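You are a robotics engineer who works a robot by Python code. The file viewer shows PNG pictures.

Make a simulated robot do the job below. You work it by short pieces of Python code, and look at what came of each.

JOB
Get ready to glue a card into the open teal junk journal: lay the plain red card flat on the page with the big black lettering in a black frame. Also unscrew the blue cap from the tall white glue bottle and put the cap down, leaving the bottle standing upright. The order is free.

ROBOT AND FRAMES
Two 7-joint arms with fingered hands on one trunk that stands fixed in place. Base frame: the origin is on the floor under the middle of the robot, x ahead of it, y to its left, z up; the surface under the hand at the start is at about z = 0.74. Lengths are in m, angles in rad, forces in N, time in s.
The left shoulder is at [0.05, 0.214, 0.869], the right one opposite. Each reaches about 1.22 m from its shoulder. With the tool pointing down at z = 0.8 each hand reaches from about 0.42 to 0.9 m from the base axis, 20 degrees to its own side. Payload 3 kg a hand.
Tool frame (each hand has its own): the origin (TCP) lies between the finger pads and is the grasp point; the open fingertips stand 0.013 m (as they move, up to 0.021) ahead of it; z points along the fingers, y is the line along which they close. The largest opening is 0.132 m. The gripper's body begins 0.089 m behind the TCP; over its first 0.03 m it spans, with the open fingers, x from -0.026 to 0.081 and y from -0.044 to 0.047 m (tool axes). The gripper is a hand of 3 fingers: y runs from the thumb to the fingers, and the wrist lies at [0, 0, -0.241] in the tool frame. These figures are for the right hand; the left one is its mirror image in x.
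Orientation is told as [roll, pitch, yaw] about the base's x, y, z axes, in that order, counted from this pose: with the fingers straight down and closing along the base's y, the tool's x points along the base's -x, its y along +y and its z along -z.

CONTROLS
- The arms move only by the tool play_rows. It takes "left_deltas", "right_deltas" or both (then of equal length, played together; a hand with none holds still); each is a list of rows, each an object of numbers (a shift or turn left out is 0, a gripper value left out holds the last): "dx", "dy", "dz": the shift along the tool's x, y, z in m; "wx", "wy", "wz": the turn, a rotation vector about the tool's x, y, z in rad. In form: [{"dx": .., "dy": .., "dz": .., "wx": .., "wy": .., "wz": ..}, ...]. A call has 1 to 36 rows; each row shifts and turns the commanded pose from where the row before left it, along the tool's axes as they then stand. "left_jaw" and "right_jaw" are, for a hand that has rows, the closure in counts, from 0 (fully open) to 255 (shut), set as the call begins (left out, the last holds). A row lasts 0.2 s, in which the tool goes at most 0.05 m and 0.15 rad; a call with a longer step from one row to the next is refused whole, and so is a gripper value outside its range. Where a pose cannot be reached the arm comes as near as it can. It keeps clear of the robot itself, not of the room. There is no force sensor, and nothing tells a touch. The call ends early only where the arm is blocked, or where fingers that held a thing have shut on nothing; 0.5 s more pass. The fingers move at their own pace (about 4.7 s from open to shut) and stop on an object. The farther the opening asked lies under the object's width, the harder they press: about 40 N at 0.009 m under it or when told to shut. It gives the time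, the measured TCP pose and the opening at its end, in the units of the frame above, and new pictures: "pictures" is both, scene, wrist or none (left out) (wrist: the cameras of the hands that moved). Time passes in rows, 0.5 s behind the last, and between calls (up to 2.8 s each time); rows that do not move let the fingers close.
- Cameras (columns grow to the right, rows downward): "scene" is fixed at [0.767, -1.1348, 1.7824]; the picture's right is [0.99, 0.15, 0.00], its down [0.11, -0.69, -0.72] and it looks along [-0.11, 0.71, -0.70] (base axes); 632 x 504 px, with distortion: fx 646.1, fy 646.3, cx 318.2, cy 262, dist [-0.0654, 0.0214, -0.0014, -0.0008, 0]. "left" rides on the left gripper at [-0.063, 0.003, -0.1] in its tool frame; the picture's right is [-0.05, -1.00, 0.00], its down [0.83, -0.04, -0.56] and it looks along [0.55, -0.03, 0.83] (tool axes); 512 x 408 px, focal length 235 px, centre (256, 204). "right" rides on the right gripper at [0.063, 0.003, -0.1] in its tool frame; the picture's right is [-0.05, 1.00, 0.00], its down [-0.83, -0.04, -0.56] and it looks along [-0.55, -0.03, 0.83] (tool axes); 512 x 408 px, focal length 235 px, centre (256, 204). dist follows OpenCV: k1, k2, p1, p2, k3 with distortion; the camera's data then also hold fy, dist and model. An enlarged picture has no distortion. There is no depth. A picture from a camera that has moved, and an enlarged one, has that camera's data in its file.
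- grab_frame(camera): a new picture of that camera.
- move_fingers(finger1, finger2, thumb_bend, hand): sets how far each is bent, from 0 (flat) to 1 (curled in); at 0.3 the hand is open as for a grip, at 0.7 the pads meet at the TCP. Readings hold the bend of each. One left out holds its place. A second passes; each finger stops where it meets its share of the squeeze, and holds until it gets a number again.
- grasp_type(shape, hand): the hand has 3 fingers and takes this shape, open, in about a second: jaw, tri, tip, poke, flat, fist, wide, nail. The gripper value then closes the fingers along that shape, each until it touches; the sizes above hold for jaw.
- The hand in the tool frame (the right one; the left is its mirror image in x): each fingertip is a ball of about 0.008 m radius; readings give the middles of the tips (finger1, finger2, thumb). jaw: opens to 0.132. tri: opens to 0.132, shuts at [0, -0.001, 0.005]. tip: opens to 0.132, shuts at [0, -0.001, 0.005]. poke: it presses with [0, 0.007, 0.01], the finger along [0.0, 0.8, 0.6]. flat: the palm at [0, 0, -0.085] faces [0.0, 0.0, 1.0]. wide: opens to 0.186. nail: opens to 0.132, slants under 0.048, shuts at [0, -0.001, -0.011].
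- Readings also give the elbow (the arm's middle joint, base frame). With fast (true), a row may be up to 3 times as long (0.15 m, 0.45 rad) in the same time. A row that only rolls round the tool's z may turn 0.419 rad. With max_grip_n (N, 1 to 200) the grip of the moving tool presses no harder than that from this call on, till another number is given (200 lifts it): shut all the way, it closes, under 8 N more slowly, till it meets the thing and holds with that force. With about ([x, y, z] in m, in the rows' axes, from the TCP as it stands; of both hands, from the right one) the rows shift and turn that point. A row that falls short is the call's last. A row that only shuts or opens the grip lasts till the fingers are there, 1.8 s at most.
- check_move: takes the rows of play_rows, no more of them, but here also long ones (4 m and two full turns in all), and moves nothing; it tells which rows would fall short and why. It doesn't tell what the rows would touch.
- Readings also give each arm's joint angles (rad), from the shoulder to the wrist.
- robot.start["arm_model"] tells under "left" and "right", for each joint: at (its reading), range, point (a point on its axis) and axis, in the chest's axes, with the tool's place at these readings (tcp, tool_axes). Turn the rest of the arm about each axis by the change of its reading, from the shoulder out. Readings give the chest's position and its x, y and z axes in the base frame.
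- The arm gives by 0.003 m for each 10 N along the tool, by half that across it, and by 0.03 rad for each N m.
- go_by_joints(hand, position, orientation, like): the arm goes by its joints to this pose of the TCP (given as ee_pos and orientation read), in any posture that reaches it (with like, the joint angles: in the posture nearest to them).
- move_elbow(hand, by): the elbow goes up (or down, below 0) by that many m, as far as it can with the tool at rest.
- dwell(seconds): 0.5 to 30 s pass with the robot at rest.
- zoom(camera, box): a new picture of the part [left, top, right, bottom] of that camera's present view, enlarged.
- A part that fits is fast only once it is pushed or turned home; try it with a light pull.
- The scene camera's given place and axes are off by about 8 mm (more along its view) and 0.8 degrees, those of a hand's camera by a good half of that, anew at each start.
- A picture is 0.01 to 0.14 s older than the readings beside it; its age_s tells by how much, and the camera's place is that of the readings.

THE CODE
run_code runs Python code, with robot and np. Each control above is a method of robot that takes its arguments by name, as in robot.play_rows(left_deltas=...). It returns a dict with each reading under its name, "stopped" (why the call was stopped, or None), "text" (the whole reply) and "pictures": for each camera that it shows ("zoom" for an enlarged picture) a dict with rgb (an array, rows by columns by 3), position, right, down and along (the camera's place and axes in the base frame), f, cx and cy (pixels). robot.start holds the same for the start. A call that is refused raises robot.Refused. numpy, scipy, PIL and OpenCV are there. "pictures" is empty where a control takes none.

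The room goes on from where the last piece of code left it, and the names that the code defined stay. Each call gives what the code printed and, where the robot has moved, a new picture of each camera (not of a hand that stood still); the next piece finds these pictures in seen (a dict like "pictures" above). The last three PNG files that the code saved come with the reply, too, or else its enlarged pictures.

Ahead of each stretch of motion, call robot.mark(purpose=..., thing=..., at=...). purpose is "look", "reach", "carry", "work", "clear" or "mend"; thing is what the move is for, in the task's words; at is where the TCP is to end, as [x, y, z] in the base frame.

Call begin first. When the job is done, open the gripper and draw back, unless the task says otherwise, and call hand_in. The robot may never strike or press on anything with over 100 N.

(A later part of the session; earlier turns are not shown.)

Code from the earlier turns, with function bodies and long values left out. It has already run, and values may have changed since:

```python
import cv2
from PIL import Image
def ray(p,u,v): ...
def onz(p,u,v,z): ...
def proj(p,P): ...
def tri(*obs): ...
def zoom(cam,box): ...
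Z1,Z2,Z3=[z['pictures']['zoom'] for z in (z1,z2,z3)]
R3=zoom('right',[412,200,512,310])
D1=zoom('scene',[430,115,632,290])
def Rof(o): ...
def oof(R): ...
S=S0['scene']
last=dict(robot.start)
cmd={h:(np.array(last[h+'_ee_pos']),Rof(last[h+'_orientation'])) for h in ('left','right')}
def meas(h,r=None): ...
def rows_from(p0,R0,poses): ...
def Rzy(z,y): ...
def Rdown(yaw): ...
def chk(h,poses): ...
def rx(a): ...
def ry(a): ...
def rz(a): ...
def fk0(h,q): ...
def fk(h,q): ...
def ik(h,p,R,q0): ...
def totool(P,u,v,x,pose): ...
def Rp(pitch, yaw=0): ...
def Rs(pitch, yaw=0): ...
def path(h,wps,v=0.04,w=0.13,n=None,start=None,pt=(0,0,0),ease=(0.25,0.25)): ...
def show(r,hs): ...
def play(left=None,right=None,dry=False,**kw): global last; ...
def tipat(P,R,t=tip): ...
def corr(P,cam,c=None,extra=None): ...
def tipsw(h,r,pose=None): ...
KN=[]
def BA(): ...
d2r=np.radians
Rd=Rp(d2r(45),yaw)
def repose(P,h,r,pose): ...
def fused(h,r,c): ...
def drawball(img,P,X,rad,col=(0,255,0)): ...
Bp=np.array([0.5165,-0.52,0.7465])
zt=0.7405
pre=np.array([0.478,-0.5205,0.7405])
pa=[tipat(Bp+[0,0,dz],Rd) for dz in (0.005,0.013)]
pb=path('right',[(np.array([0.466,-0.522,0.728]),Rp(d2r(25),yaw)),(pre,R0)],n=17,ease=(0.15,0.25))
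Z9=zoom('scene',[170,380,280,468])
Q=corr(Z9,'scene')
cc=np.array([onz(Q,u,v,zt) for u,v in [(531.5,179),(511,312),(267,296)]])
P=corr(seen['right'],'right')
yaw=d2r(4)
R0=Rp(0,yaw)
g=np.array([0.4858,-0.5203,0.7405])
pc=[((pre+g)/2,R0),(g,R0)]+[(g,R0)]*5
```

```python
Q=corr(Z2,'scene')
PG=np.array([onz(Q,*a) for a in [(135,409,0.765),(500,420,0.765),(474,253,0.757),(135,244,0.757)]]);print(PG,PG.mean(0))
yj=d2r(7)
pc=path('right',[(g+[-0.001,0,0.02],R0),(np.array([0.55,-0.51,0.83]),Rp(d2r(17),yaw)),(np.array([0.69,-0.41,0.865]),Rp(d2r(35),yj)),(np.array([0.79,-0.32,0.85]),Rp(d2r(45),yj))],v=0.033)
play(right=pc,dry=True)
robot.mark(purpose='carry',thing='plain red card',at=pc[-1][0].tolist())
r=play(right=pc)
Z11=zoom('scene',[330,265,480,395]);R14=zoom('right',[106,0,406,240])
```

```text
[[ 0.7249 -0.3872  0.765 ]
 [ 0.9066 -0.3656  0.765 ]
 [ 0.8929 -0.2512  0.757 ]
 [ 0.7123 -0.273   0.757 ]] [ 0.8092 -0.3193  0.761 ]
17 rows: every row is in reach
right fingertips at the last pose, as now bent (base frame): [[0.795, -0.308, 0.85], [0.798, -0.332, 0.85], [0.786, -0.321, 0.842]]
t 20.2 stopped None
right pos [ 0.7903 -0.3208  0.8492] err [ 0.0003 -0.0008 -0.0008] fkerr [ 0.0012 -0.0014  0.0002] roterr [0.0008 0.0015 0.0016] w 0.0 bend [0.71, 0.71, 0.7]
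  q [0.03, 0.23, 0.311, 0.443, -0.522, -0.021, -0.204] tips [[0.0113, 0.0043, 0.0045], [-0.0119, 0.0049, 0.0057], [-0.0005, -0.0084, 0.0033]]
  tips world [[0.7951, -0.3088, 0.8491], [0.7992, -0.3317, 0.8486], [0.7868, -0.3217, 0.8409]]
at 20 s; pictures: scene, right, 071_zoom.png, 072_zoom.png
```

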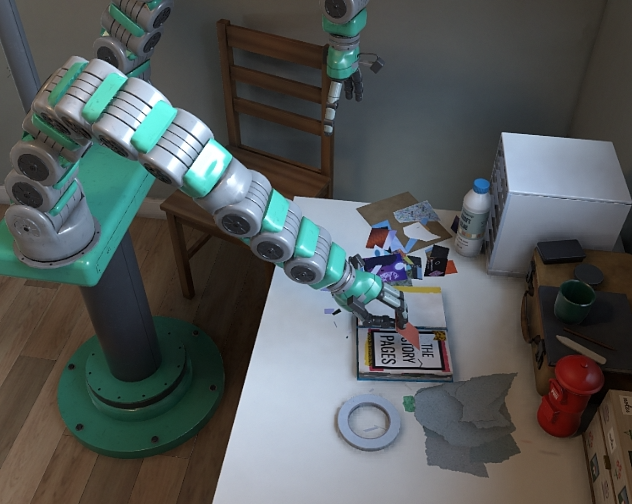

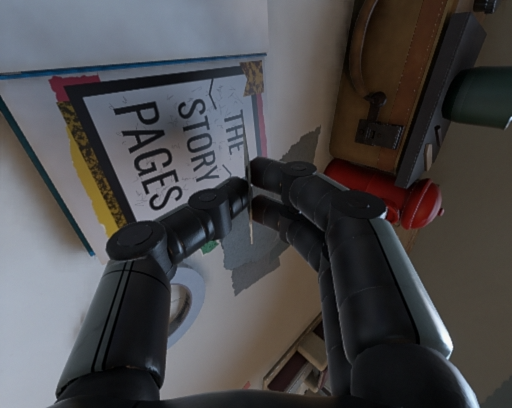

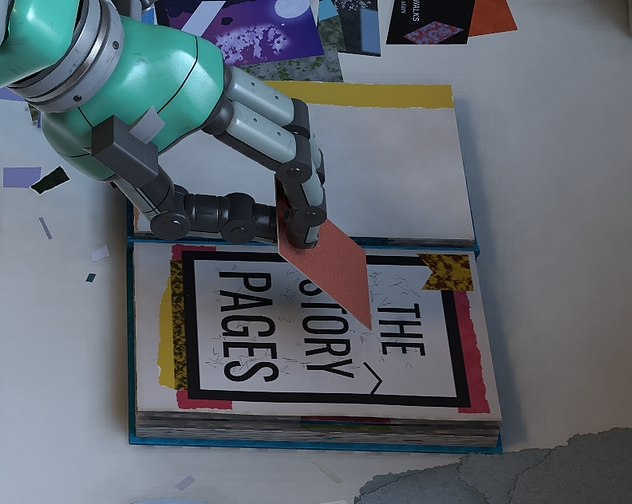

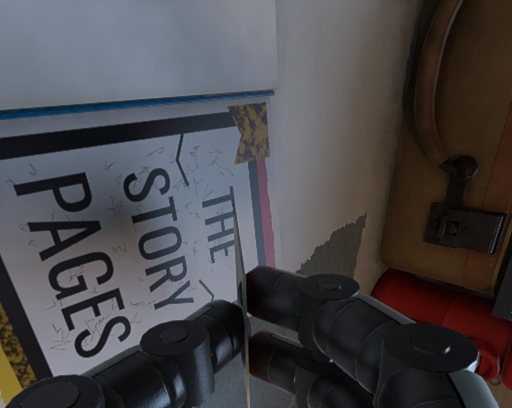

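```python
F=fused('right',last,cmd['right'])
Qs=corr(Z2,'scene');Qr=corr(repose(R14,'right',last,F),'right')
pp=[]
for a,b in [((220,271),(14,185)),((271,273),(85,173)),((432,271),(242,133)),((417,254),(228,107)),((422,290),(236,164)),((474,291),(270,157)),((354,378),(195,303)),((353,279),(177,161)),((382,356),(213,263))]:
    X,e=tri((Qs,*a),(Qr,*b));print(X,e);pp.append(X)
pp=np.array(pp);co=np.linalg.lstsq(np.c_[np.ones(len(pp)),pp[:,:2]-[0.81,-0.32]],pp[:,2],rcond=None)[0];print('plane',co)
Qs=corr(Z11,'scene')
for a,b in [((365,253),(233,205))]:
    X,e=tri((Qs,*a),(Qr,*b));print('card corner',X,e,F[1].T@(X-F[0]))
for a in [(365,253),(372,331),(278,254),(276,176)]:
    o,d=ray(Qs,*a);o=F[1].T@(o-F[0]);d=F[1].T@d
    print([(o+d*(x-o[0])/d[0]) for x in ((0.025,) if a in [(365,253),(276,176)] else (-0.025,))],o+d*(-0.002-o[1])/d[1])
```

```text
[ 0.7592 -0.2864  0.7591] [0.0, 0.0]
[ 0.786  -0.2834  0.7587] [0.0002, 0.0002]
[ 0.8711 -0.2677  0.758 ] [0.0004, 0.0004]
[ 0.8628 -0.2565  0.757 ] [0.0001, 0.0001]
[ 0.8663 -0.2821  0.7588] [0.0005, 0.0005]
[ 0.8931 -0.2788  0.7585] [0.0, 0.0]
[ 0.8331 -0.3495  0.7635] [0.0001, 0.0001]
[ 0.8298 -0.28    0.7583] [0.0003, 0.0003]
[ 0.8473 -0.3309  0.7613] [0.0008, 0.0008]
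plane [ 0.7612  0.0001 -0.0647]
card corner [ 0.8321 -0.2941  0.7957] [0.0008, 0.0008] [ 0.0211 -0.0067  0.0698]
[array([ 0.025 , -0.0085,  0.0734])] [ 0.0158 -0.002   0.0643]
[array([-0.025 , -0.0094,  0.0742])] [-0.035  -0.002   0.0637]
[array([-0.025 , -0.0049, -0.004 ])] [-0.0289 -0.002  -0.0077]
[array([ 0.025 , -0.0031, -0.0037])] [ 0.0234 -0.002  -0.0051]
at 20 s; pictures: none, as the robot has not moved
```

```python
Tp=rx(-0.065)@rz(yj)       # page frame
def pagez(x,y): return co[0]+co[1]*(x-0.81)+co[2]*(y+0.32)
piv=np.array([0.855,-0.3145,0]);piv[2]=pagez(*piv[:2])
edge=np.array([-0.002,-0.008,0.0725])
Ra=Tp@Rp(d2r(45))
pd=path('right',[tipat(piv+[0,0,0.001],Ra,edge)],v=0.012)
robot.mark(purpose='carry',thing='plain red card',at=pd[-1][0].tolist())
r=play(right=pd)
Z12=zoom('scene',[360,300,460,380]);R15=zoom('right',[176,90,336,260])
```

```text
t 21.3 stopped None
right pos [ 0.8099 -0.3152  0.819 ] err [ 0.0004 -0.0008  0.0002] fkerr [ 0.0024 -0.0014  0.0013] roterr [ 0.0012  0.0026 -0.0008] w 0.0 bend [0.71, 0.71, 0.7]
  q [0.049, 0.262, 0.211, 0.436, -0.438, -0.051, -0.157] tips [[0.0125, 0.0065, 0.0048], [-0.0123, 0.0038, 0.0052], [-0.0005, -0.0084, 0.0033]]
  tips world [[0.8163, -0.3018, 0.8193], [0.8177, -0.3267, 0.8187], [0.8064, -0.3167, 0.8108]]
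at 21 s; pictures: scene, right, 075_zoom.png, 076_zoom.png
```

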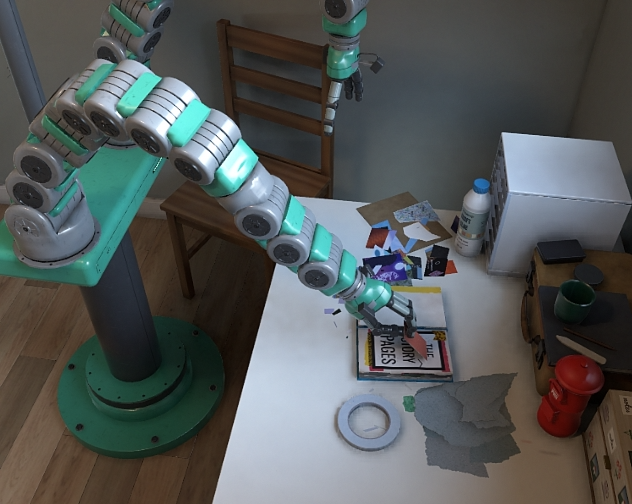

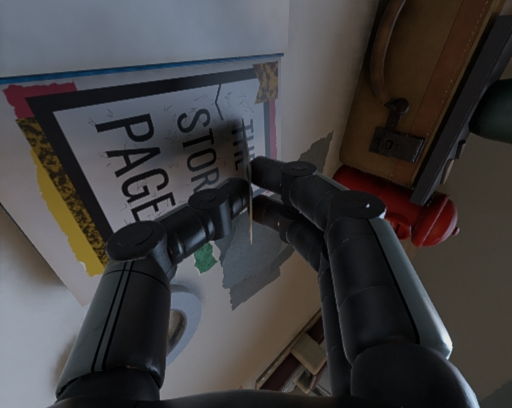

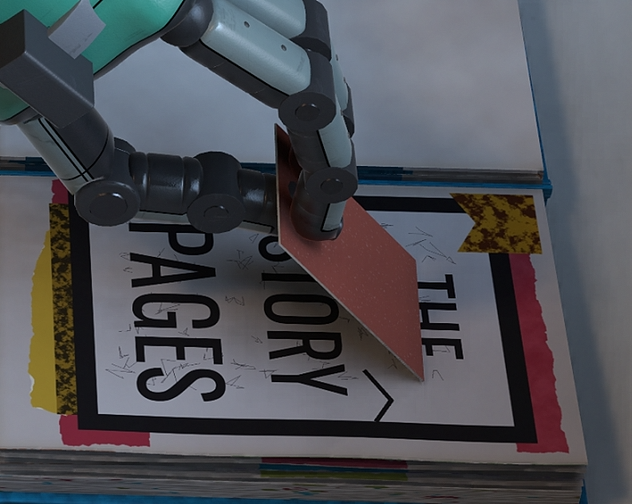

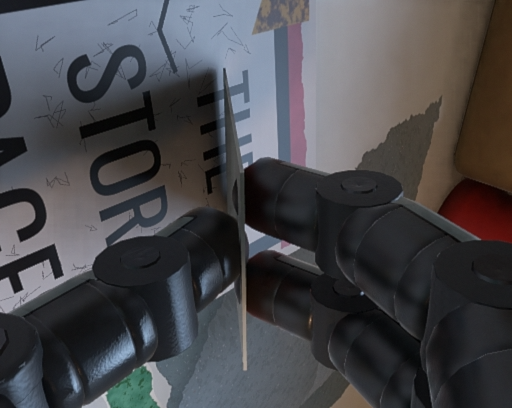

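```python
th=np.array([-0.002,-0.0255,0.0045])
def thp(r_,ph,pit): return tipat(piv+Tp@np.array([-r_*np.cos(d2r(ph)),0,r_*np.sin(d2r(ph))]),Tp@Rp(d2r(pit)),th)
pe=[cmd['right']]*2+path('right',[thp(0.077,20,60),thp(0.082,8.5,75)],n=10)
play(right=pe,dry=True)
robot.mark(purpose='carry',thing='plain red card',at=pe[-1][0].tolist())
r=play(right=pe,right_jaw=188)
Z13=zoom('scene',[360,300,460,380]);R16=zoom('right',[156,90,356,260])
```

```text
12 rows: every row is in reach
right fingertips at the last pose, as now bent (base frame): [[0.803, -0.306, 0.78], [0.804, -0.33, 0.781], [0.791, -0.32, 0.779]]
t 25.7 stopped None
right pos [ 0.7974 -0.3193  0.7835] err [-0.0002 -0.0013 -0.0006] fkerr [ 0.0013 -0.0004  0.0008] roterr [ 0.0028 -0.0018  0.0005] w 0.0359 bend [0.59, 0.6, 0.59]
  q [-0.18, 0.328, 0.267, 0.262, -0.323, 0.265, -0.25] tips [[0.0124, 0.0261, 0.0051], [-0.0124, 0.0257, 0.0051], [0.0002, -0.0269, 0.0042]]
  tips world [[0.8222, -0.3037, 0.7844], [0.8249, -0.3283, 0.7858], [0.7727, -0.3228, 0.7726]]
at 26 s; pictures: scene, right, 080_zoom.png, 081_zoom.png
```

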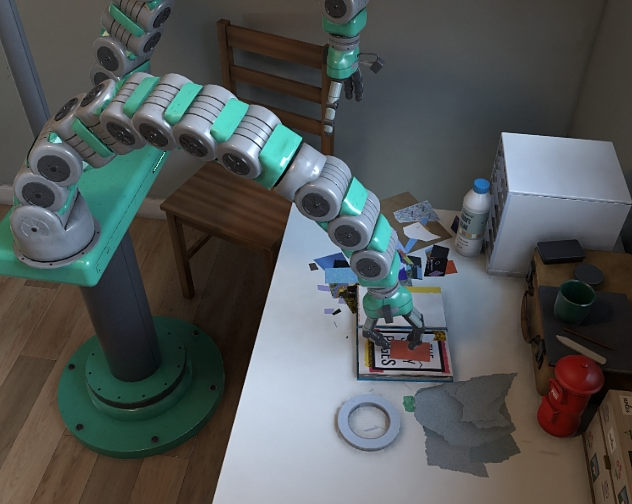

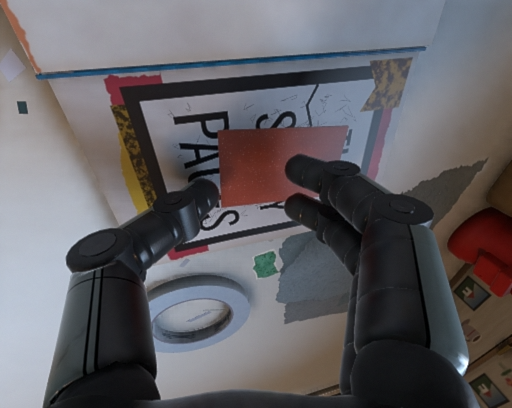

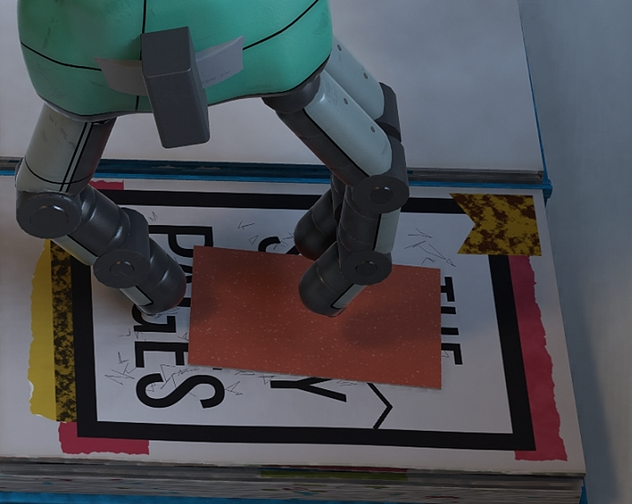

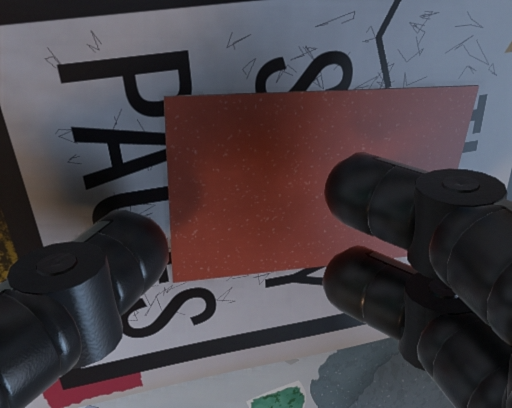

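```python
ZB=zoom('scene',[420,170,530,262]);Q=corr(ZB,'scene')
im=ZB['rgb'].copy()
def circ(im,Q,c,rad,col=(0,255,0),R=np.eye(3)):
    pts=np.array([proj(Q,np.array(c)+R@[rad*np.cos(t),rad*np.sin(t),0]) for t in np.linspace(0,6.283,60)])
    cv2.polylines(im,[(pts*8).astype(np.int32)],True,col,1,cv2.LINE_AA,3)
X,e=tri((corr(Z3,'scene'),322,103),(corr(R3,'right'),436,254));print(X,e)
print([onz(corr(Z3,'scene'),u,v,0.745) for u,v in ((201,380),(316,395),(255,428))])
print('drawer',onz(corr(D1,'scene'),186,459,0.74),[onz(corr(D1,'scene'),u,v,0.98) for u,v in ((246,222),(228,54))])
circ(im,Q,X,0.017);circ(im,Q,X-[0,0,0.017],0.0175);circ(im,Q,[X[0],X[1],0.743],0.031);circ(im,Q,[X[0],X[1],0.875],0.031)
Image.fromarray(np.hstack([ZB['rgb'],im])).save('a.png')
ql=np.array(last['left_joint angles']);qr=np.array(last['right_joint angles'])
for p,R in [([0.84,0.035,0.84],Rs(0.1,-0.05)),([0.952,0.028,0.825],Rs(0.1,-0.05)),([0.77,-0.03,0.85],Rs(0.1,-0.3))]:
    ql,e=ik('left',np.array(p),R,ql);print(p,ql,round(e,4))
for p in ([0.70,-0.17,1.0],[0.76,-0.03,0.95],[0.76,-0.03,1.0],[0.74,-0.03,1.0]):
    qr,e=ik('right',np.array(p),Rdown(-1.5),qr);print(p,qr,round(e,4))
```

```text
[0.9414 0.0238 0.9372] [0.0, 0.0]
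[array([0.9092, 0.0237, 0.745 ]), array([0.9711, 0.0211, 0.745 ]), array([ 0.9381, -0.0103,  0.745 ])]
drawer [ 0.9858 -0.0545  0.74  ] [array([ 0.9855, -0.054 ,  0.98  ]), array([0.9828, 0.166 , 0.98  ])]
[0.84, 0.035, 0.84] [-0.1321  0.3432 -0.3433  0.4797  0.6586 -0.3982  1.7815] 0.0
[0.952, 0.028, 0.825] [-0.026   0.4174 -0.2463  0.3449  0.5163 -0.3279  1.4763] 0.0
[0.77, -0.03, 0.85] [-0.2716  0.3138 -0.2804  0.5564  0.3854 -0.4786  1.9054] 0.0
[0.7, -0.17, 1.0] [-0.2998  0.2384  0.1595  0.2126 -0.2392  0.5169  0.0207] 0.0
[0.76, -0.03, 0.95] [-0.3915  0.3473  0.0895  0.0986 -0.0908  0.5659  0.1544] 0.0
[0.76, -0.03, 1.0] [-0.3596  0.3552  0.0651  0.0465 -0.0663  0.6286  0.1541] 0.0
[0.74, -0.03, 1.0] [-0.3902  0.3207  0.0813  0.0997 -0.0947  0.5912  0.1666] 0.0
at 26 s; pictures: a.png
```

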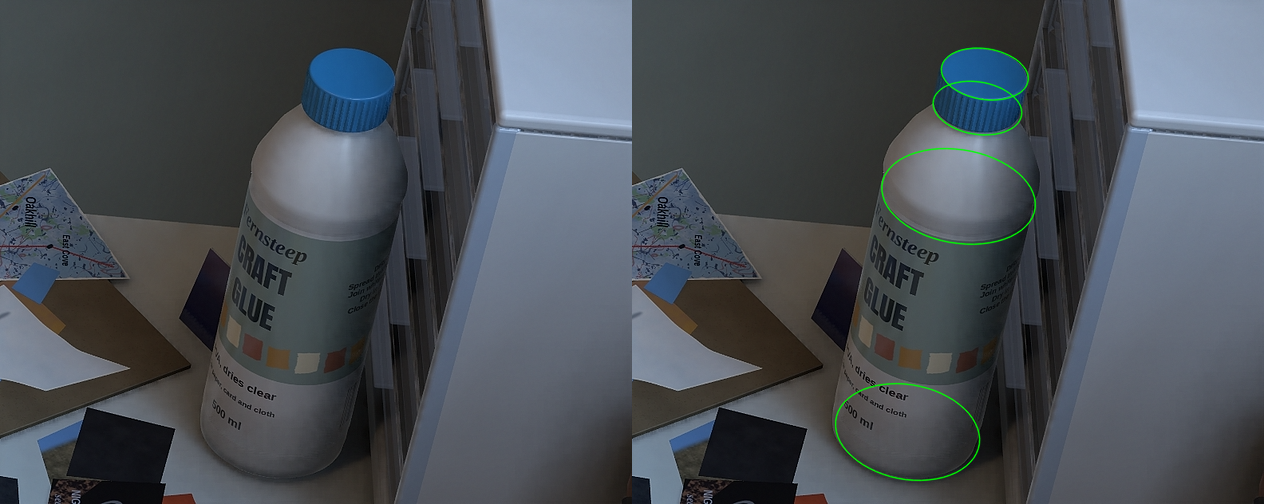

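```python
BOT=np.array([0.941,0.0235,0.74])
RL=Rs(0.1,-0.05)
gl=np.array([BOT[0],BOT[1],0.828])+RL@[0,0,0.008]
prel=gl-RL@[0,0,0.085]
pr0,Rr0=cmd['right']
N=28
pr=path('right',[(pr0+[-0.004,0,0.04],Rr0),(np.array([0.74,-0.26,0.95]),Rdown(-2.6)),(np.array([0.71,-0.17,1.02]),Rdown(-4.25))],n=N,v=0.025,ease=(0.12,0.12))
pl=path('left',[(np.array([0.76,0.036,0.90]),Rs(0.62,-0.12)),(prel,RL)],n=N)
play(left=pl,right=pr,dry=True)
ql=np.array(last['left_joint angles']);qr=np.array(last['right_joint angles'])
for (p,R),(p2_,R2_) in list(zip(pl,pr))[1::2]:
    ql,e=ik('left',p,R,ql);qr,e2=ik('right',p2_,R2_,qr);print(p,ql,round(e,4),fk('left',ql)[2][-2],'|',qr[-2:],round(e2,4))
```

```text
28 rows: every row is in reach
left fingertips at the last pose, as now bent (base frame): [[0.874, 0.101, 0.846], [0.872, 0.101, 0.823], [0.865, -0.048, 0.835]]
right fingertips at the last pose, as now bent (base frame): [[0.692, -0.193, 1.015], [0.682, -0.171, 1.015], [0.733, -0.159, 1.016]]
[0.6316 0.0429 1.0662] [-0.302   0.182   0.0098  0.2505 -0.02    0.5212  1.6273] 0.0 [0.6245 0.0442 1.3074] | [ 0.2817 -0.2363] 0.0
[0.6387 0.0427 1.0517] [-0.2998  0.1692  0.008   0.2831 -0.0256  0.4681  1.6381] 0.0 [0.6155 0.0468 1.2918] | [ 0.3171 -0.0959] 0.0
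[0.6507 0.0423 1.0297] [-0.2952  0.1538  0.0034  0.329  -0.0337  0.3874  1.6578] 0.0 [0.6026 0.0505 1.2661] | [0.3644 0.1516] 0.0
[0.6672 0.0416 1.0036] [-0.2874  0.1417 -0.0065  0.3795 -0.0425  0.2886  1.6883] 0.0 [0.5886 0.0543 1.2313] | [0.4101 0.392 ] 0.0
[0.6853 0.0406 0.9786] [-0.2766  0.1374 -0.0241  0.4233 -0.0469  0.1906  1.7273] 0.0 [0.5773 0.0571 1.1938] | [0.4537 0.6253] 0.0
[0.7046 0.0395 0.955 ] [-0.2621  0.1413 -0.0543  0.46   -0.0369  0.0939  1.7735] 0.0 [0.5692 0.0591 1.1538] | [0.4948 0.8514] 0.0
[0.7251 0.0382 0.9328] [-0.2457  0.1534 -0.0995  0.4892  0.0066 -0.0005  1.8166] 0.0 [0.5646 0.06   1.1116] | [0.5162 1.0927] 0.0
[0.7465 0.0369 0.912 ] [-0.2337  0.174  -0.1498  0.5099  0.0941 -0.0905  1.8388] 0.0 [0.5637 0.06   1.0678] | [0.5224 1.3519] 0.0
[0.7689 0.0354 0.8926] [-0.2289  0.2031 -0.1928  0.521   0.2127 -0.1737  1.8345] 0.0 [0.5668 0.0582 1.0225] | [0.5289 1.6109] 0.0
[0.7936 0.0335 0.8747] [-0.2241  0.2407 -0.2235  0.5194  0.3418 -0.2476  1.8055] 0.0 [0.5757 0.0539 0.9764] | [0.5351 1.8697] 0.0
[0.8204 0.0313 0.8582] [-0.2104  0.2843 -0.2396  0.5047  0.4505 -0.3131  1.7625] 0.0 [0.5907 0.0487 0.9302] | [0.5407 2.1281] 0.0
[0.843  0.0293 0.8461] [-0.1907  0.3224 -0.2449  0.4837  0.5158 -0.3601  1.7175] 0.0 [0.6068 0.044  0.8934] | [0.5453 2.3862] 0.0
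[0.8579 0.0279 0.8388] [-0.1742  0.348  -0.2457  0.4659  0.5449 -0.3876  1.6833] 0.0 [0.619  0.0408 0.87  ] | [0.5483 2.6316] 0.0
[0.8645 0.0273 0.8357] [-0.1659  0.3595 -0.2455  0.4571  0.5542 -0.3989  1.6671] 0.0 [0.6247 0.0393 0.8598] | [0.5491 2.7511] 0.0
at 26 s; pictures: scene
```

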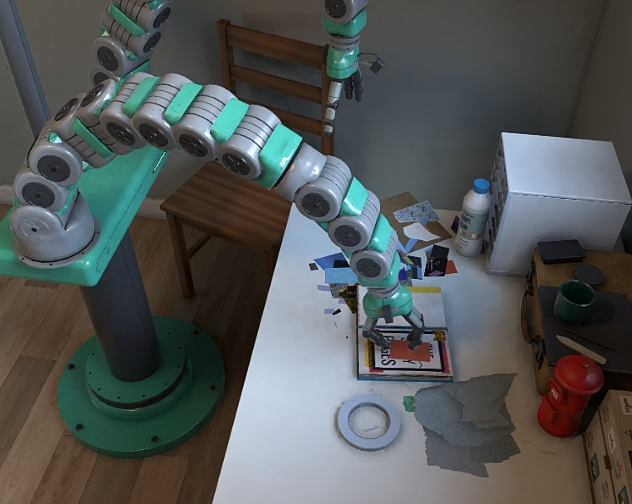

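```python
pu=path('right',[(pr0+[-0.005,0,0.05],Rr0)],v=0.02)
robot.mark(purpose='clear',thing='plain red card',at=pu[-1][0].tolist())
r=play(right=pu,right_jaw=135,max_grip_n=200)
N=25
pr=path('right',[(np.array([0.745,-0.26,0.95]),Rdown(-2.6)),(np.array([0.71,-0.17,1.02]),Rdown(-4.25))],n=N,v=0.025,ease=(0.12,0.12))
pl=path('left',[(np.array([0.76,0.036,0.90]),Rs(0.62,-0.12)),(prel,RL)],n=N)
robot.mark(purpose='reach',thing='tall white glue bottle',at=prel.tolist())
r=play(left=pl,right=pr,left_jaw=70)
L1=zoom('left',[106,0,406,300]);ZB2=zoom('scene',[390,160,530,272])
```

```text
t 27.5 stopped None
right pos [ 0.7948 -0.3193  0.8329] err [ 0.0022 -0.0013 -0.0012] fkerr [ 0.0014 -0.0003  0.0003] roterr [0.0043 0.0024 0.0013] w 0.0615 bend [0.51, 0.51, 0.51]
  q [-0.171, 0.305, 0.253, 0.255, -0.328, 0.302, -0.241] tips [[0.0124, 0.0381, 0.0056], [-0.0125, 0.0392, 0.0049], [-0.0002, -0.0395, 0.004]]
  tips world [[0.8312, -0.302, 0.8362], [0.8352, -0.3265, 0.8387], [0.758, -0.3249, 0.8192]]
t 33.0 stopped None
left pos [0.8666 0.0269 0.8348] err [ 0.0021 -0.0004 -0.0009] fkerr [ 0.0014  0.0004 -0.0008] roterr [0.0004 0.0008 0.001 ] w 0.0921 bend [0.41, 0.41, 0.43]
  q [-0.134, 0.36, -0.283, 0.452, 0.592, -0.391, 1.682] tips [[-0.0112, 0.0556, 0.0047], [0.0124, 0.0544, 0.0054], [-0.0001, -0.0574, 0.0041]]
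  tips world [[0.8751, 0.0821, 0.8455], [0.8734, 0.081, 0.8219], [0.8679, -0.0306, 0.8345]]
right pos [ 0.711  -0.1704  1.0194] err [ 0.001  -0.0004 -0.0006] fkerr [ 0.0017 -0.0008 -0.0006] roterr [ 0.0036 -0.0005  0.0008] w 0.0616 bend [0.51, 0.51, 0.51]
  q [-0.459, 0.251, 0.25, 0.157, -0.358, 0.562, 2.738] tips [[0.0124, 0.0381, 0.0056], [-0.0125, 0.0392, 0.0049], [-0.0002, -0.0395, 0.004]]
  tips world [[0.6825, -0.1985, 1.0137], [0.6703, -0.1767, 1.0145], [0.7463, -0.1526, 1.0155]]
at 33 s; pictures: scene, right, left, 088_zoom.png, 089_zoom.png
```

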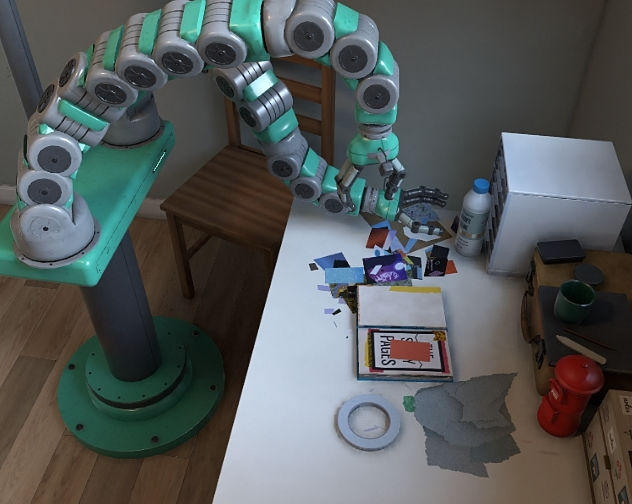

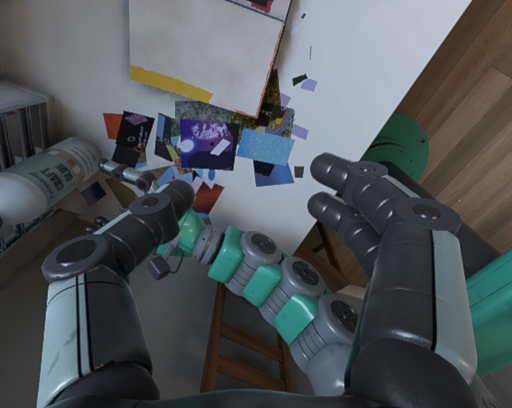

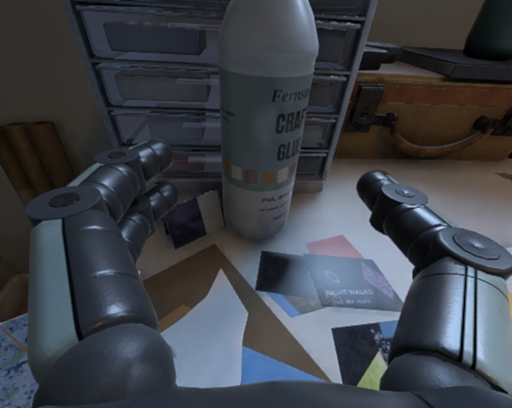

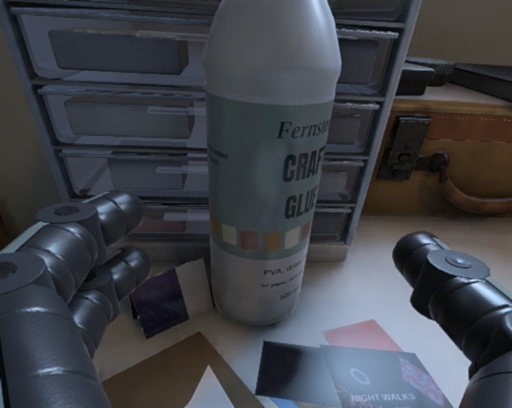

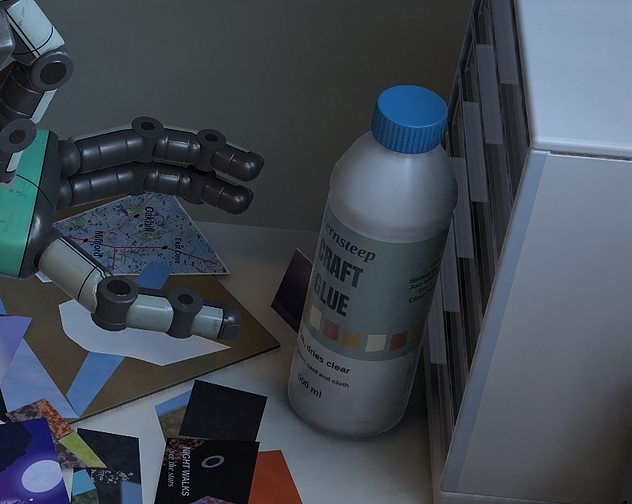

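```python
FL=fused('left',last,cmd['left'])
Ql=repose(L1,'left',last,FL);Qs=corr(ZB2,'scene')
ims=[]
for P,Q in ((L1,Ql),(ZB2,Qs)):
    im=P['rgb'].copy()
    for z in (0.743,0.828,0.875): circ(im,Q,[BOT[0],BOT[1],z],0.031)
    for X in tipsw('left',last,FL): drawball(im,Q,X,0.008,(255,255,0))
    ims.append(im)
Image.fromarray(ims[0]).save('a.png');Image.fromarray(ims[1]).save('b.png')
```

```text
at 33 s; pictures: a.png, b.png
```

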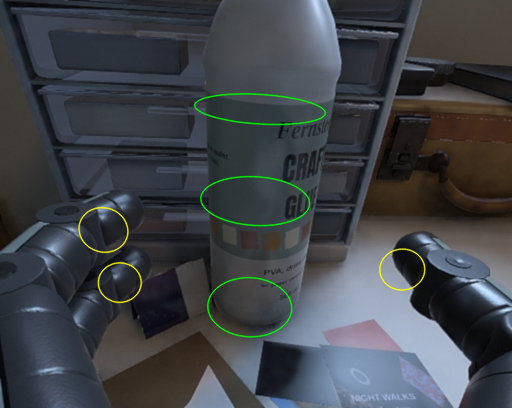

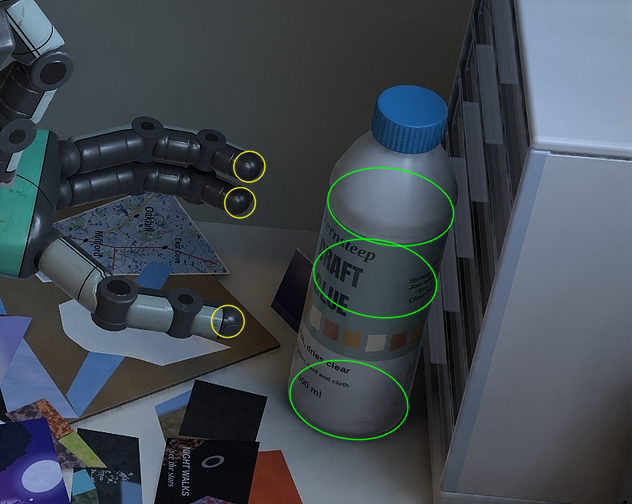

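```python
for X,uv in zip(tipsw('left',last,FL),[(119,212),(130,268),(417,255)]): KN.append((Ql,'left',None,uv,X,2.0))
gl=gl-[0.001,0,0]
pl=path('left',[(gl,RL)],v=0.018)
robot.mark(purpose='reach',thing='tall white glue bottle',at=gl.tolist())
r=play(left=pl)
r=play(left=[cmd['left']],left_jaw=255)
ZB3=zoom('scene',[390,160,530,272])
```

```text
t 34.7 stopped None
left pos [0.9472 0.0251 0.8263] err [-0.0008  0.002  -0.0009] fkerr [-0.0002  0.0002 -0.0001] roterr [ 0.0005  0.0008 -0.004 ] w 0.0921 bend [0.41, 0.41, 0.43]
  q [-0.035, 0.414, -0.25, 0.349, 0.531, -0.33, 1.48] tips [[-0.0112, 0.0556, 0.0047], [0.0124, 0.0544, 0.0054], [-0.0001, -0.0574, 0.0041]]
  tips world [[0.956, 0.0803, 0.837], [0.9543, 0.0792, 0.8134], [0.9482, -0.0324, 0.826]]
t 37.1 stopped None
left pos [0.9475 0.0249 0.8266] err [-0.0005  0.0018 -0.0006] fkerr [-0.0002 -0.0003 -0.    ] roterr [ 0.      0.0008 -0.001 ] w 0.0526 bend [0.55, 0.54, 0.54]
  q [-0.035, 0.414, -0.25, 0.349, 0.529, -0.33, 1.48] tips [[-0.0117, 0.0342, 0.0052], [0.0117, 0.0336, 0.005], [0.0002, -0.0339, 0.0026]]
  tips world [[0.9556, 0.0587, 0.8377], [0.953, 0.0583, 0.8145], [0.9483, -0.0091, 0.8261]]
at 37 s; pictures: scene, left, 093_zoom.png
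```

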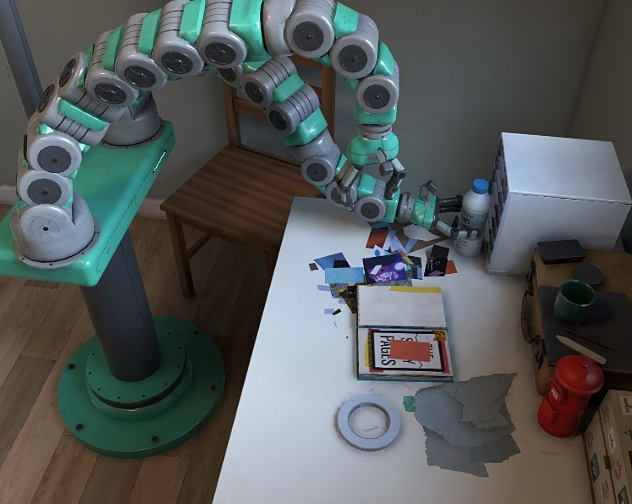

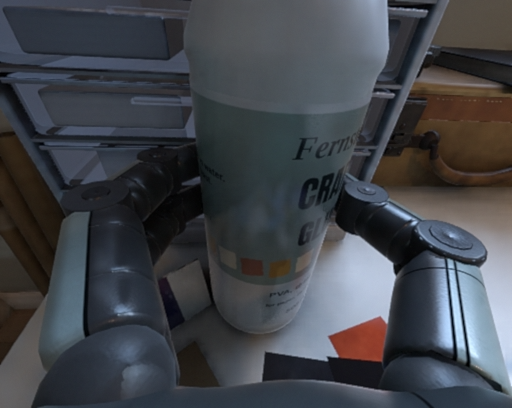

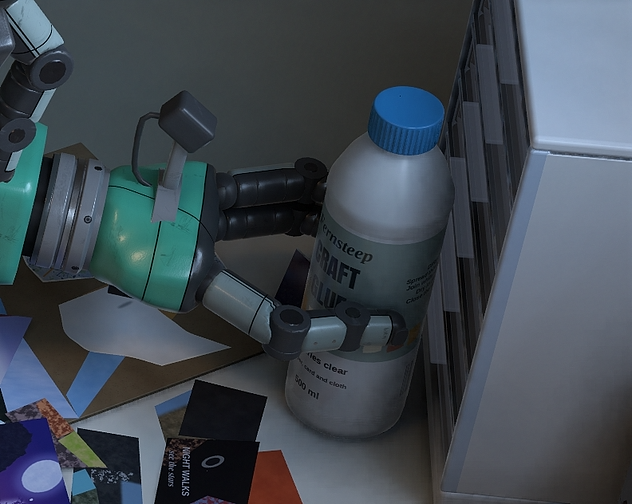

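```python
B0=np.array([0.939,0.0235,0.74])           # bottle base as gripped
bt=RL.T@(B0-gl)                            # base in left tool frame
U=np.array([0.745,-0.03,0.76])
RU=rz(-0.2)@RL
N=13
pl=path('left',[tipat(B0+[-0.006,0,0.02],RL,bt),tipat((B0+U)/2+[0,0,0.017],rz(-0.1)@RL,bt),tipat(U,RU,bt)],n=N,v=0.025)
pr=path('right',[(np.array([U[0],U[1],0.997]),Rdown(-4.25))],n=N)
play(left=pl,right=pr,dry=True)
tr=[(np.array([U[0],U[1],0.953]),Rdown(a)) for a in np.linspace(-4.25,1.35,15)]+[(np.array([U[0],U[1],0.995]),Rdown(1.35))]
play(left=pl+[pl[-1]]*len(tr),right=pr+tr,dry=True)
```

```text
13 rows: every row is in reach
left fingertips at the last pose, as now bent (base frame): [[0.768, -0.001, 0.858], [0.766, 0.0, 0.834], [0.748, -0.067, 0.847]]
right fingertips at the last pose, as now bent (base frame): [[0.715, -0.059, 0.993], [0.705, -0.037, 0.993], [0.781, -0.013, 0.994]]
29 rows: every row is in reach
left fingertips at the last pose, as now bent (base frame): [[0.768, -0.001, 0.858], [0.766, 0.0, 0.834], [0.748, -0.067, 0.847]]
right fingertips at the last pose, as now bent (base frame): [[0.704, -0.034, 0.991], [0.71, -0.011, 0.991], [0.784, -0.04, 0.992]]
at 37 s; pictures: scene
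```

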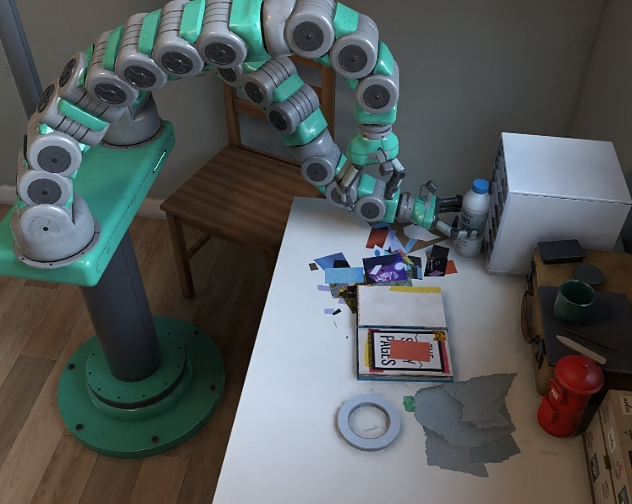

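```python
robot.mark(purpose='carry',thing='tall white glue bottle',at=pl[-1][0].tolist())
r=play(left=pl,right=pr)
c=proj(corr(S,'scene'),U+[0,0,0.14]);print(c)
ZB4=zoom('scene',[c[0]-80,c[1]-64,c[0]+80,c[1]+64]);R17=zoom('right',[156,70,356,230])
```

```text
t 41.0 stopped None
left pos [ 0.7533 -0.0317  0.8466] err [-0.0004  0.0005 -0.0006] fkerr [0.0017 0.0001 0.0009] roterr [ 0.0009 -0.0015  0.0019] w 0.0525 bend [0.55, 0.54, 0.54]
  q [-0.394, 0.312, -0.084, 0.572, 0.271, -0.511, 1.691] tips [[-0.0119, 0.0328, 0.0053], [0.0117, 0.0336, 0.005], [0.0002, -0.0339, 0.0026]]
  tips world [[0.7676, -0.0015, 0.858], [0.7653, -0.0001, 0.8345], [0.7475, -0.0652, 0.8461]]
right pos [ 0.7447 -0.0302  0.9995] err [-0.0003 -0.0002  0.0025] fkerr [-0.0013  0.0006 -0.0007] roterr [ 0.0036 -0.0004  0.0018] w 0.0616 bend [0.51, 0.51, 0.51]
  q [-0.578, 0.337, 0.195, 0.063, -0.211, 0.614, 2.862] tips [[0.0124, 0.0381, 0.0056], [-0.0125, 0.0392, 0.0049], [-0.0002, -0.0395, 0.004]]
  tips world [[0.7162, -0.0583, 0.9938], [0.7041, -0.0366, 0.9946], [0.7799, -0.0123, 0.9956]]
[388.6015 203.0892]
at 41 s; pictures: scene, right, left, 099_zoom.png, 100_zoom.png
```

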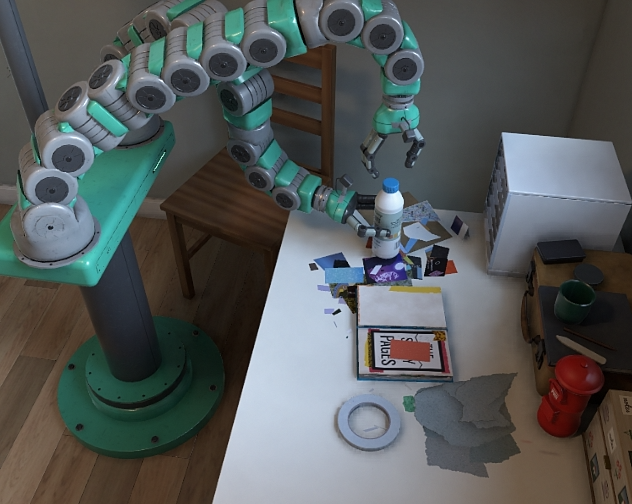

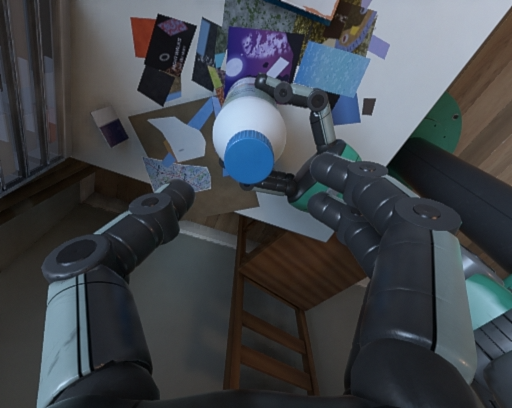

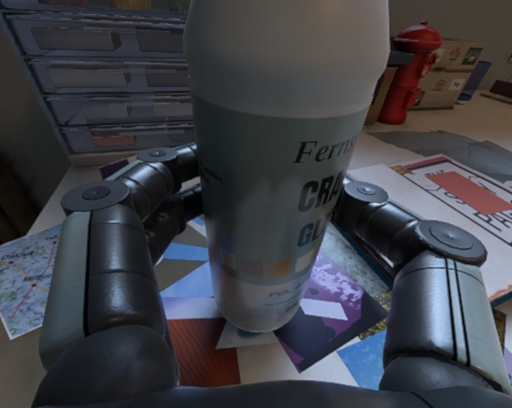

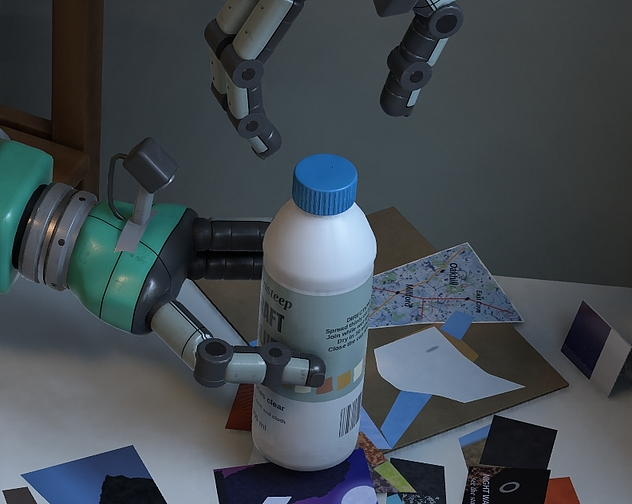

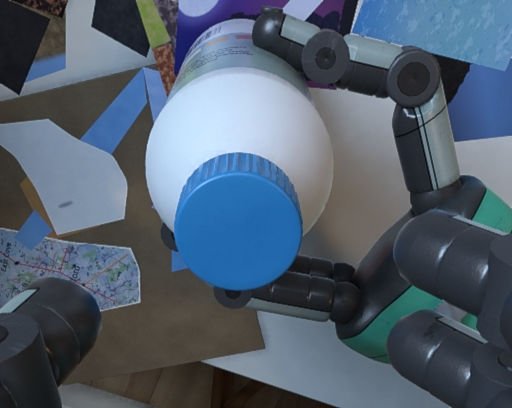

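```python
FR=fused('right',last,cmd['right']);FL=fused('left',last,cmd['left'])
Qr=corr(repose(R17,'right',last,FR),'right');Qs=corr(ZB4,'scene')
X,e=tri((Qs,327,172),(Qr,239,230));print(X,e,onz(Qs,327,172,0.957),onz(Qr,239,230,0.957))
for P,Q,fn in ((R17,Qr,'a.png'),(ZB4,Qs,'b.png')):
    im=P['rgb'].copy()
    for z,rad in ((0.003,.031),(0.135,.031),(0.197,.017),(0.181,.0175)): circ(im,Q,U+[0,0,z],rad)
    for T in tipsw('left',last,FL)+tipsw('right',last,FR): drawball(im,Q,T,0.008,(255,255,0))
    Image.fromarray(cv2.resize(im,None,fx=1.6,fy=1.6,interpolation=cv2.INTER_CUBIC)).save(fn)
```

```text
[ 0.747  -0.0317  0.9576] [0.0006, 0.0006] [ 0.7463 -0.0306  0.957 ] [ 0.7475 -0.0316  0.957 ]
at 41 s; pictures: a.png, b.png
```

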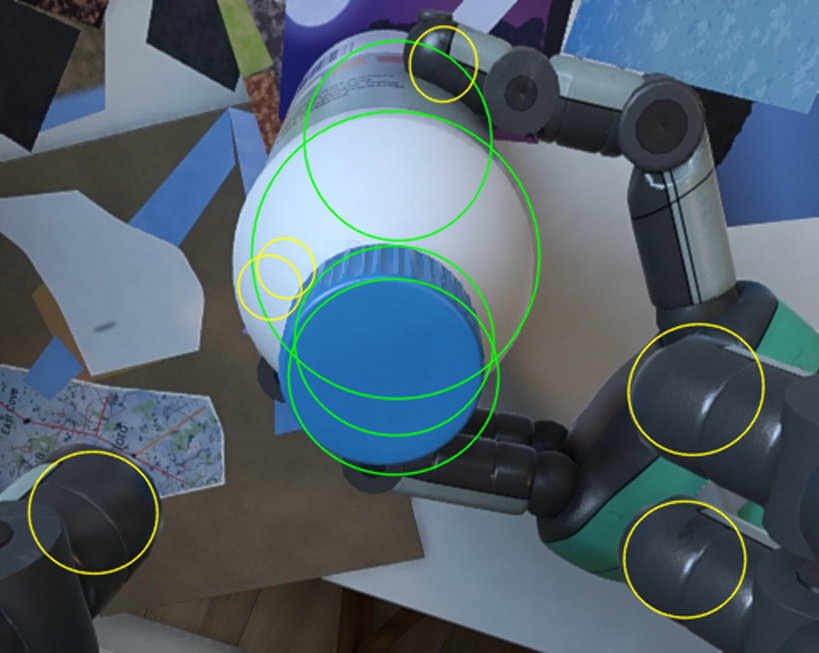

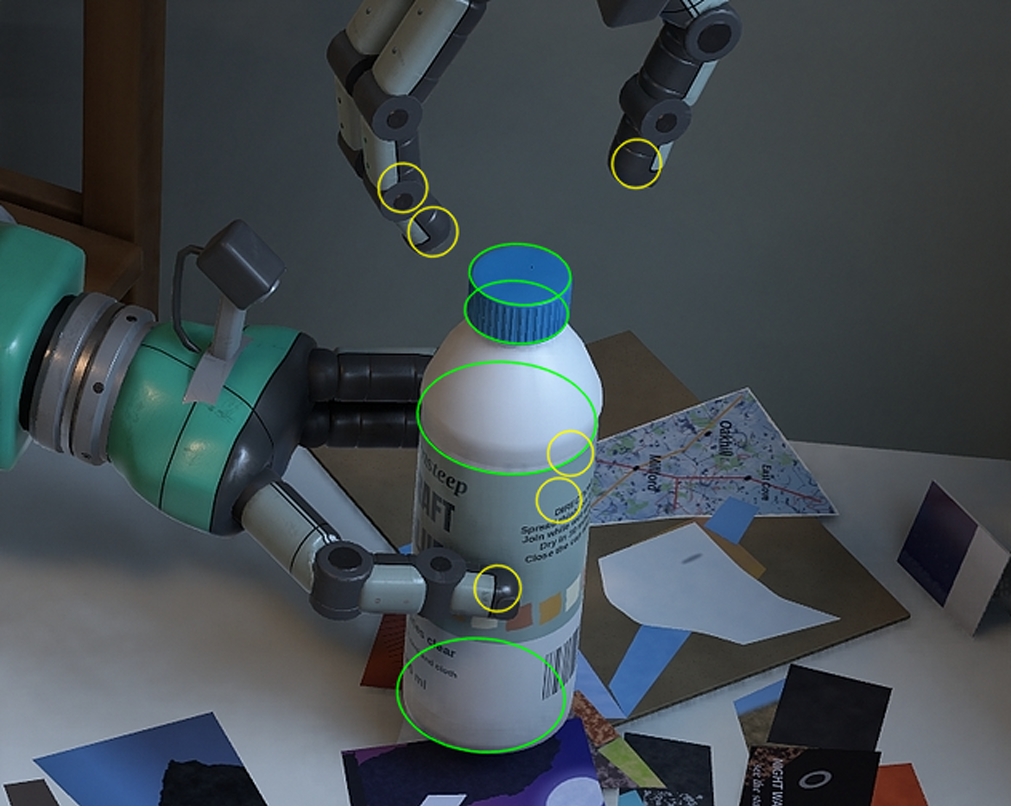

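```python
CAP=np.array([0.7462,-0.031,0.949]);ct=np.array([0,0.0015,0.0045]);a0=-4.25
pr=path('right',[tipat(CAP,Rdown(a0),ct)],v=0.014)
robot.mark(purpose='reach',thing='blue cap',at=pr[-1][0].tolist())
r=play(right=pr,right_jaw=155)
r=play(right=[cmd['right']],right_jaw=255)
ZB5=zoom('scene',[c[0]-55,c[1]-60,c[0]+55,c[1]+28]);R18=zoom('right',[176,110,336,238])
```

```text
t 42.3 stopped None
right pos [ 0.7474 -0.0306  0.9544] err [-0.0001 -0.0003  0.0009] fkerr [-0.0001 -0.001   0.002 ] roterr [ 0.0036 -0.0004  0.0018] w 0.0506 bend [0.55, 0.54, 0.54]
  q [-0.581, 0.333, 0.209, 0.101, -0.222, 0.564, 2.875] tips [[0.0121, 0.0332, 0.0052], [-0.012, 0.0333, 0.0065], [0.0004, -0.0346, 0.004]]
  tips world [[0.7231, -0.0563, 0.9491], [0.7123, -0.0348, 0.9479], [0.7785, -0.0155, 0.9505]]
t 44.0 stopped None
right pos [ 0.7474 -0.0305  0.9539] err [-0.0001 -0.0002  0.0004] fkerr [0.0011 0.0002 0.0049] roterr [0.0027 0.0013 0.0018] w 0.0253 bend [0.63, 0.63, 0.62]
  q [-0.581, 0.333, 0.208, 0.099, -0.22, 0.565, 2.873] tips [[0.012, 0.0202, 0.0053], [-0.012, 0.0199, 0.0055], [0.0, -0.0212, 0.0039]]
  tips world [[0.7347, -0.0503, 0.9486], [0.7242, -0.0287, 0.9484], [0.7664, -0.021, 0.95]]
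at 44 s; pictures: scene, right, 104_zoom.png, 105_zoom.png
```

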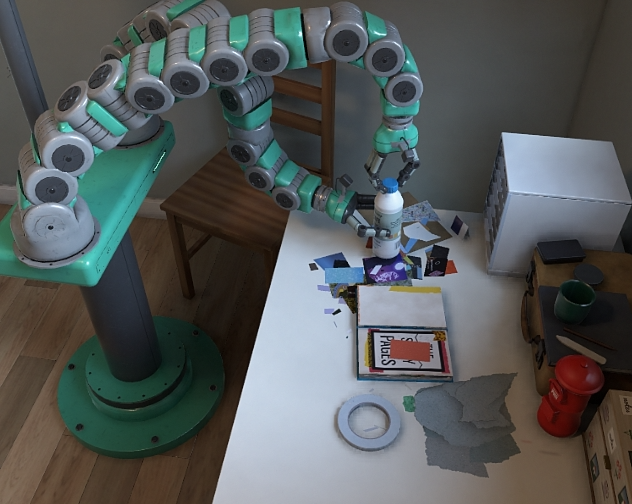

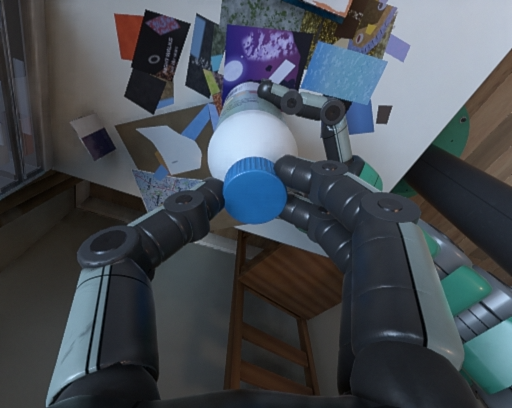

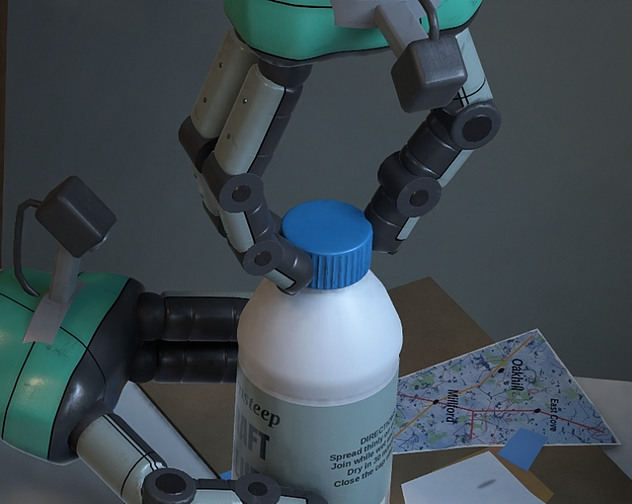

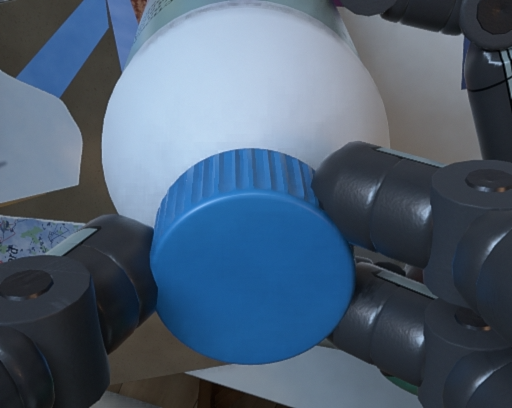

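```python
def twist(angs,pitch=0.003): return [tipat(CAP+[0,0,pitch*a/6.283],Rdown(a0+a),ct) for a in angs]
angs=np.cumsum([0.05,0.1,0.14,0.14,0.14,0.14,0.14,0.14,0.08])
pr=twist(angs)
robot.mark(purpose='work',thing='blue cap',at=pr[-1][0].tolist())
r=play(right=pr);show(r,['left'])
ZB6=zoom('scene',[c[0]-55,c[1]-60,c[0]+55,c[1]+28]);R19=zoom('right',[176,110,336,238]);L2=zoom('left',[0,0,512,408])
```

```text
t 46.3 stopped None
right pos [ 0.7437 -0.0286  0.9545] err [-0.0026  0.0009  0.0005] fkerr [-0.0039  0.0006 -0.0007] roterr [-0.0035  0.0112 -0.0212] w 0.0256 bend [0.63, 0.64, 0.62]
  q [-0.45, 0.33, 0.124, 0.119, -0.134, 0.559, 1.859] tips [[0.0117, 0.0195, 0.0052], [-0.0119, 0.0195, 0.0038], [0.0, -0.0212, 0.0039]]
  tips world [[0.7542, -0.0488, 0.9492], [0.7306, -0.0474, 0.9509], [0.7449, -0.0075, 0.9505]]
t 46.3 stopped None
left pos [ 0.7565 -0.033   0.8457] err [ 0.0028 -0.0008 -0.0015] fkerr [ 0.0028 -0.0018 -0.0001] roterr [0.0081 0.0016 0.0166] w 0.0196 bend [0.74, 0.74, 0.66]
  q [-0.408, 0.312, -0.079, 0.569, 0.291, -0.504, 1.676] tips [[-0.0116, 0.0026, -0.0018], [0.0118, 0.0034, -0.0033], [0.0006, -0.0074, -0.0025]]
  tips world [[0.7565, -0.0304, 0.8574], [0.7529, -0.0286, 0.8343], [0.7523, -0.0396, 0.8453]]
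at 46 s; pictures: scene, right, left, 108_zoom.png, 109_zoom.png, 110_zoom.png
```

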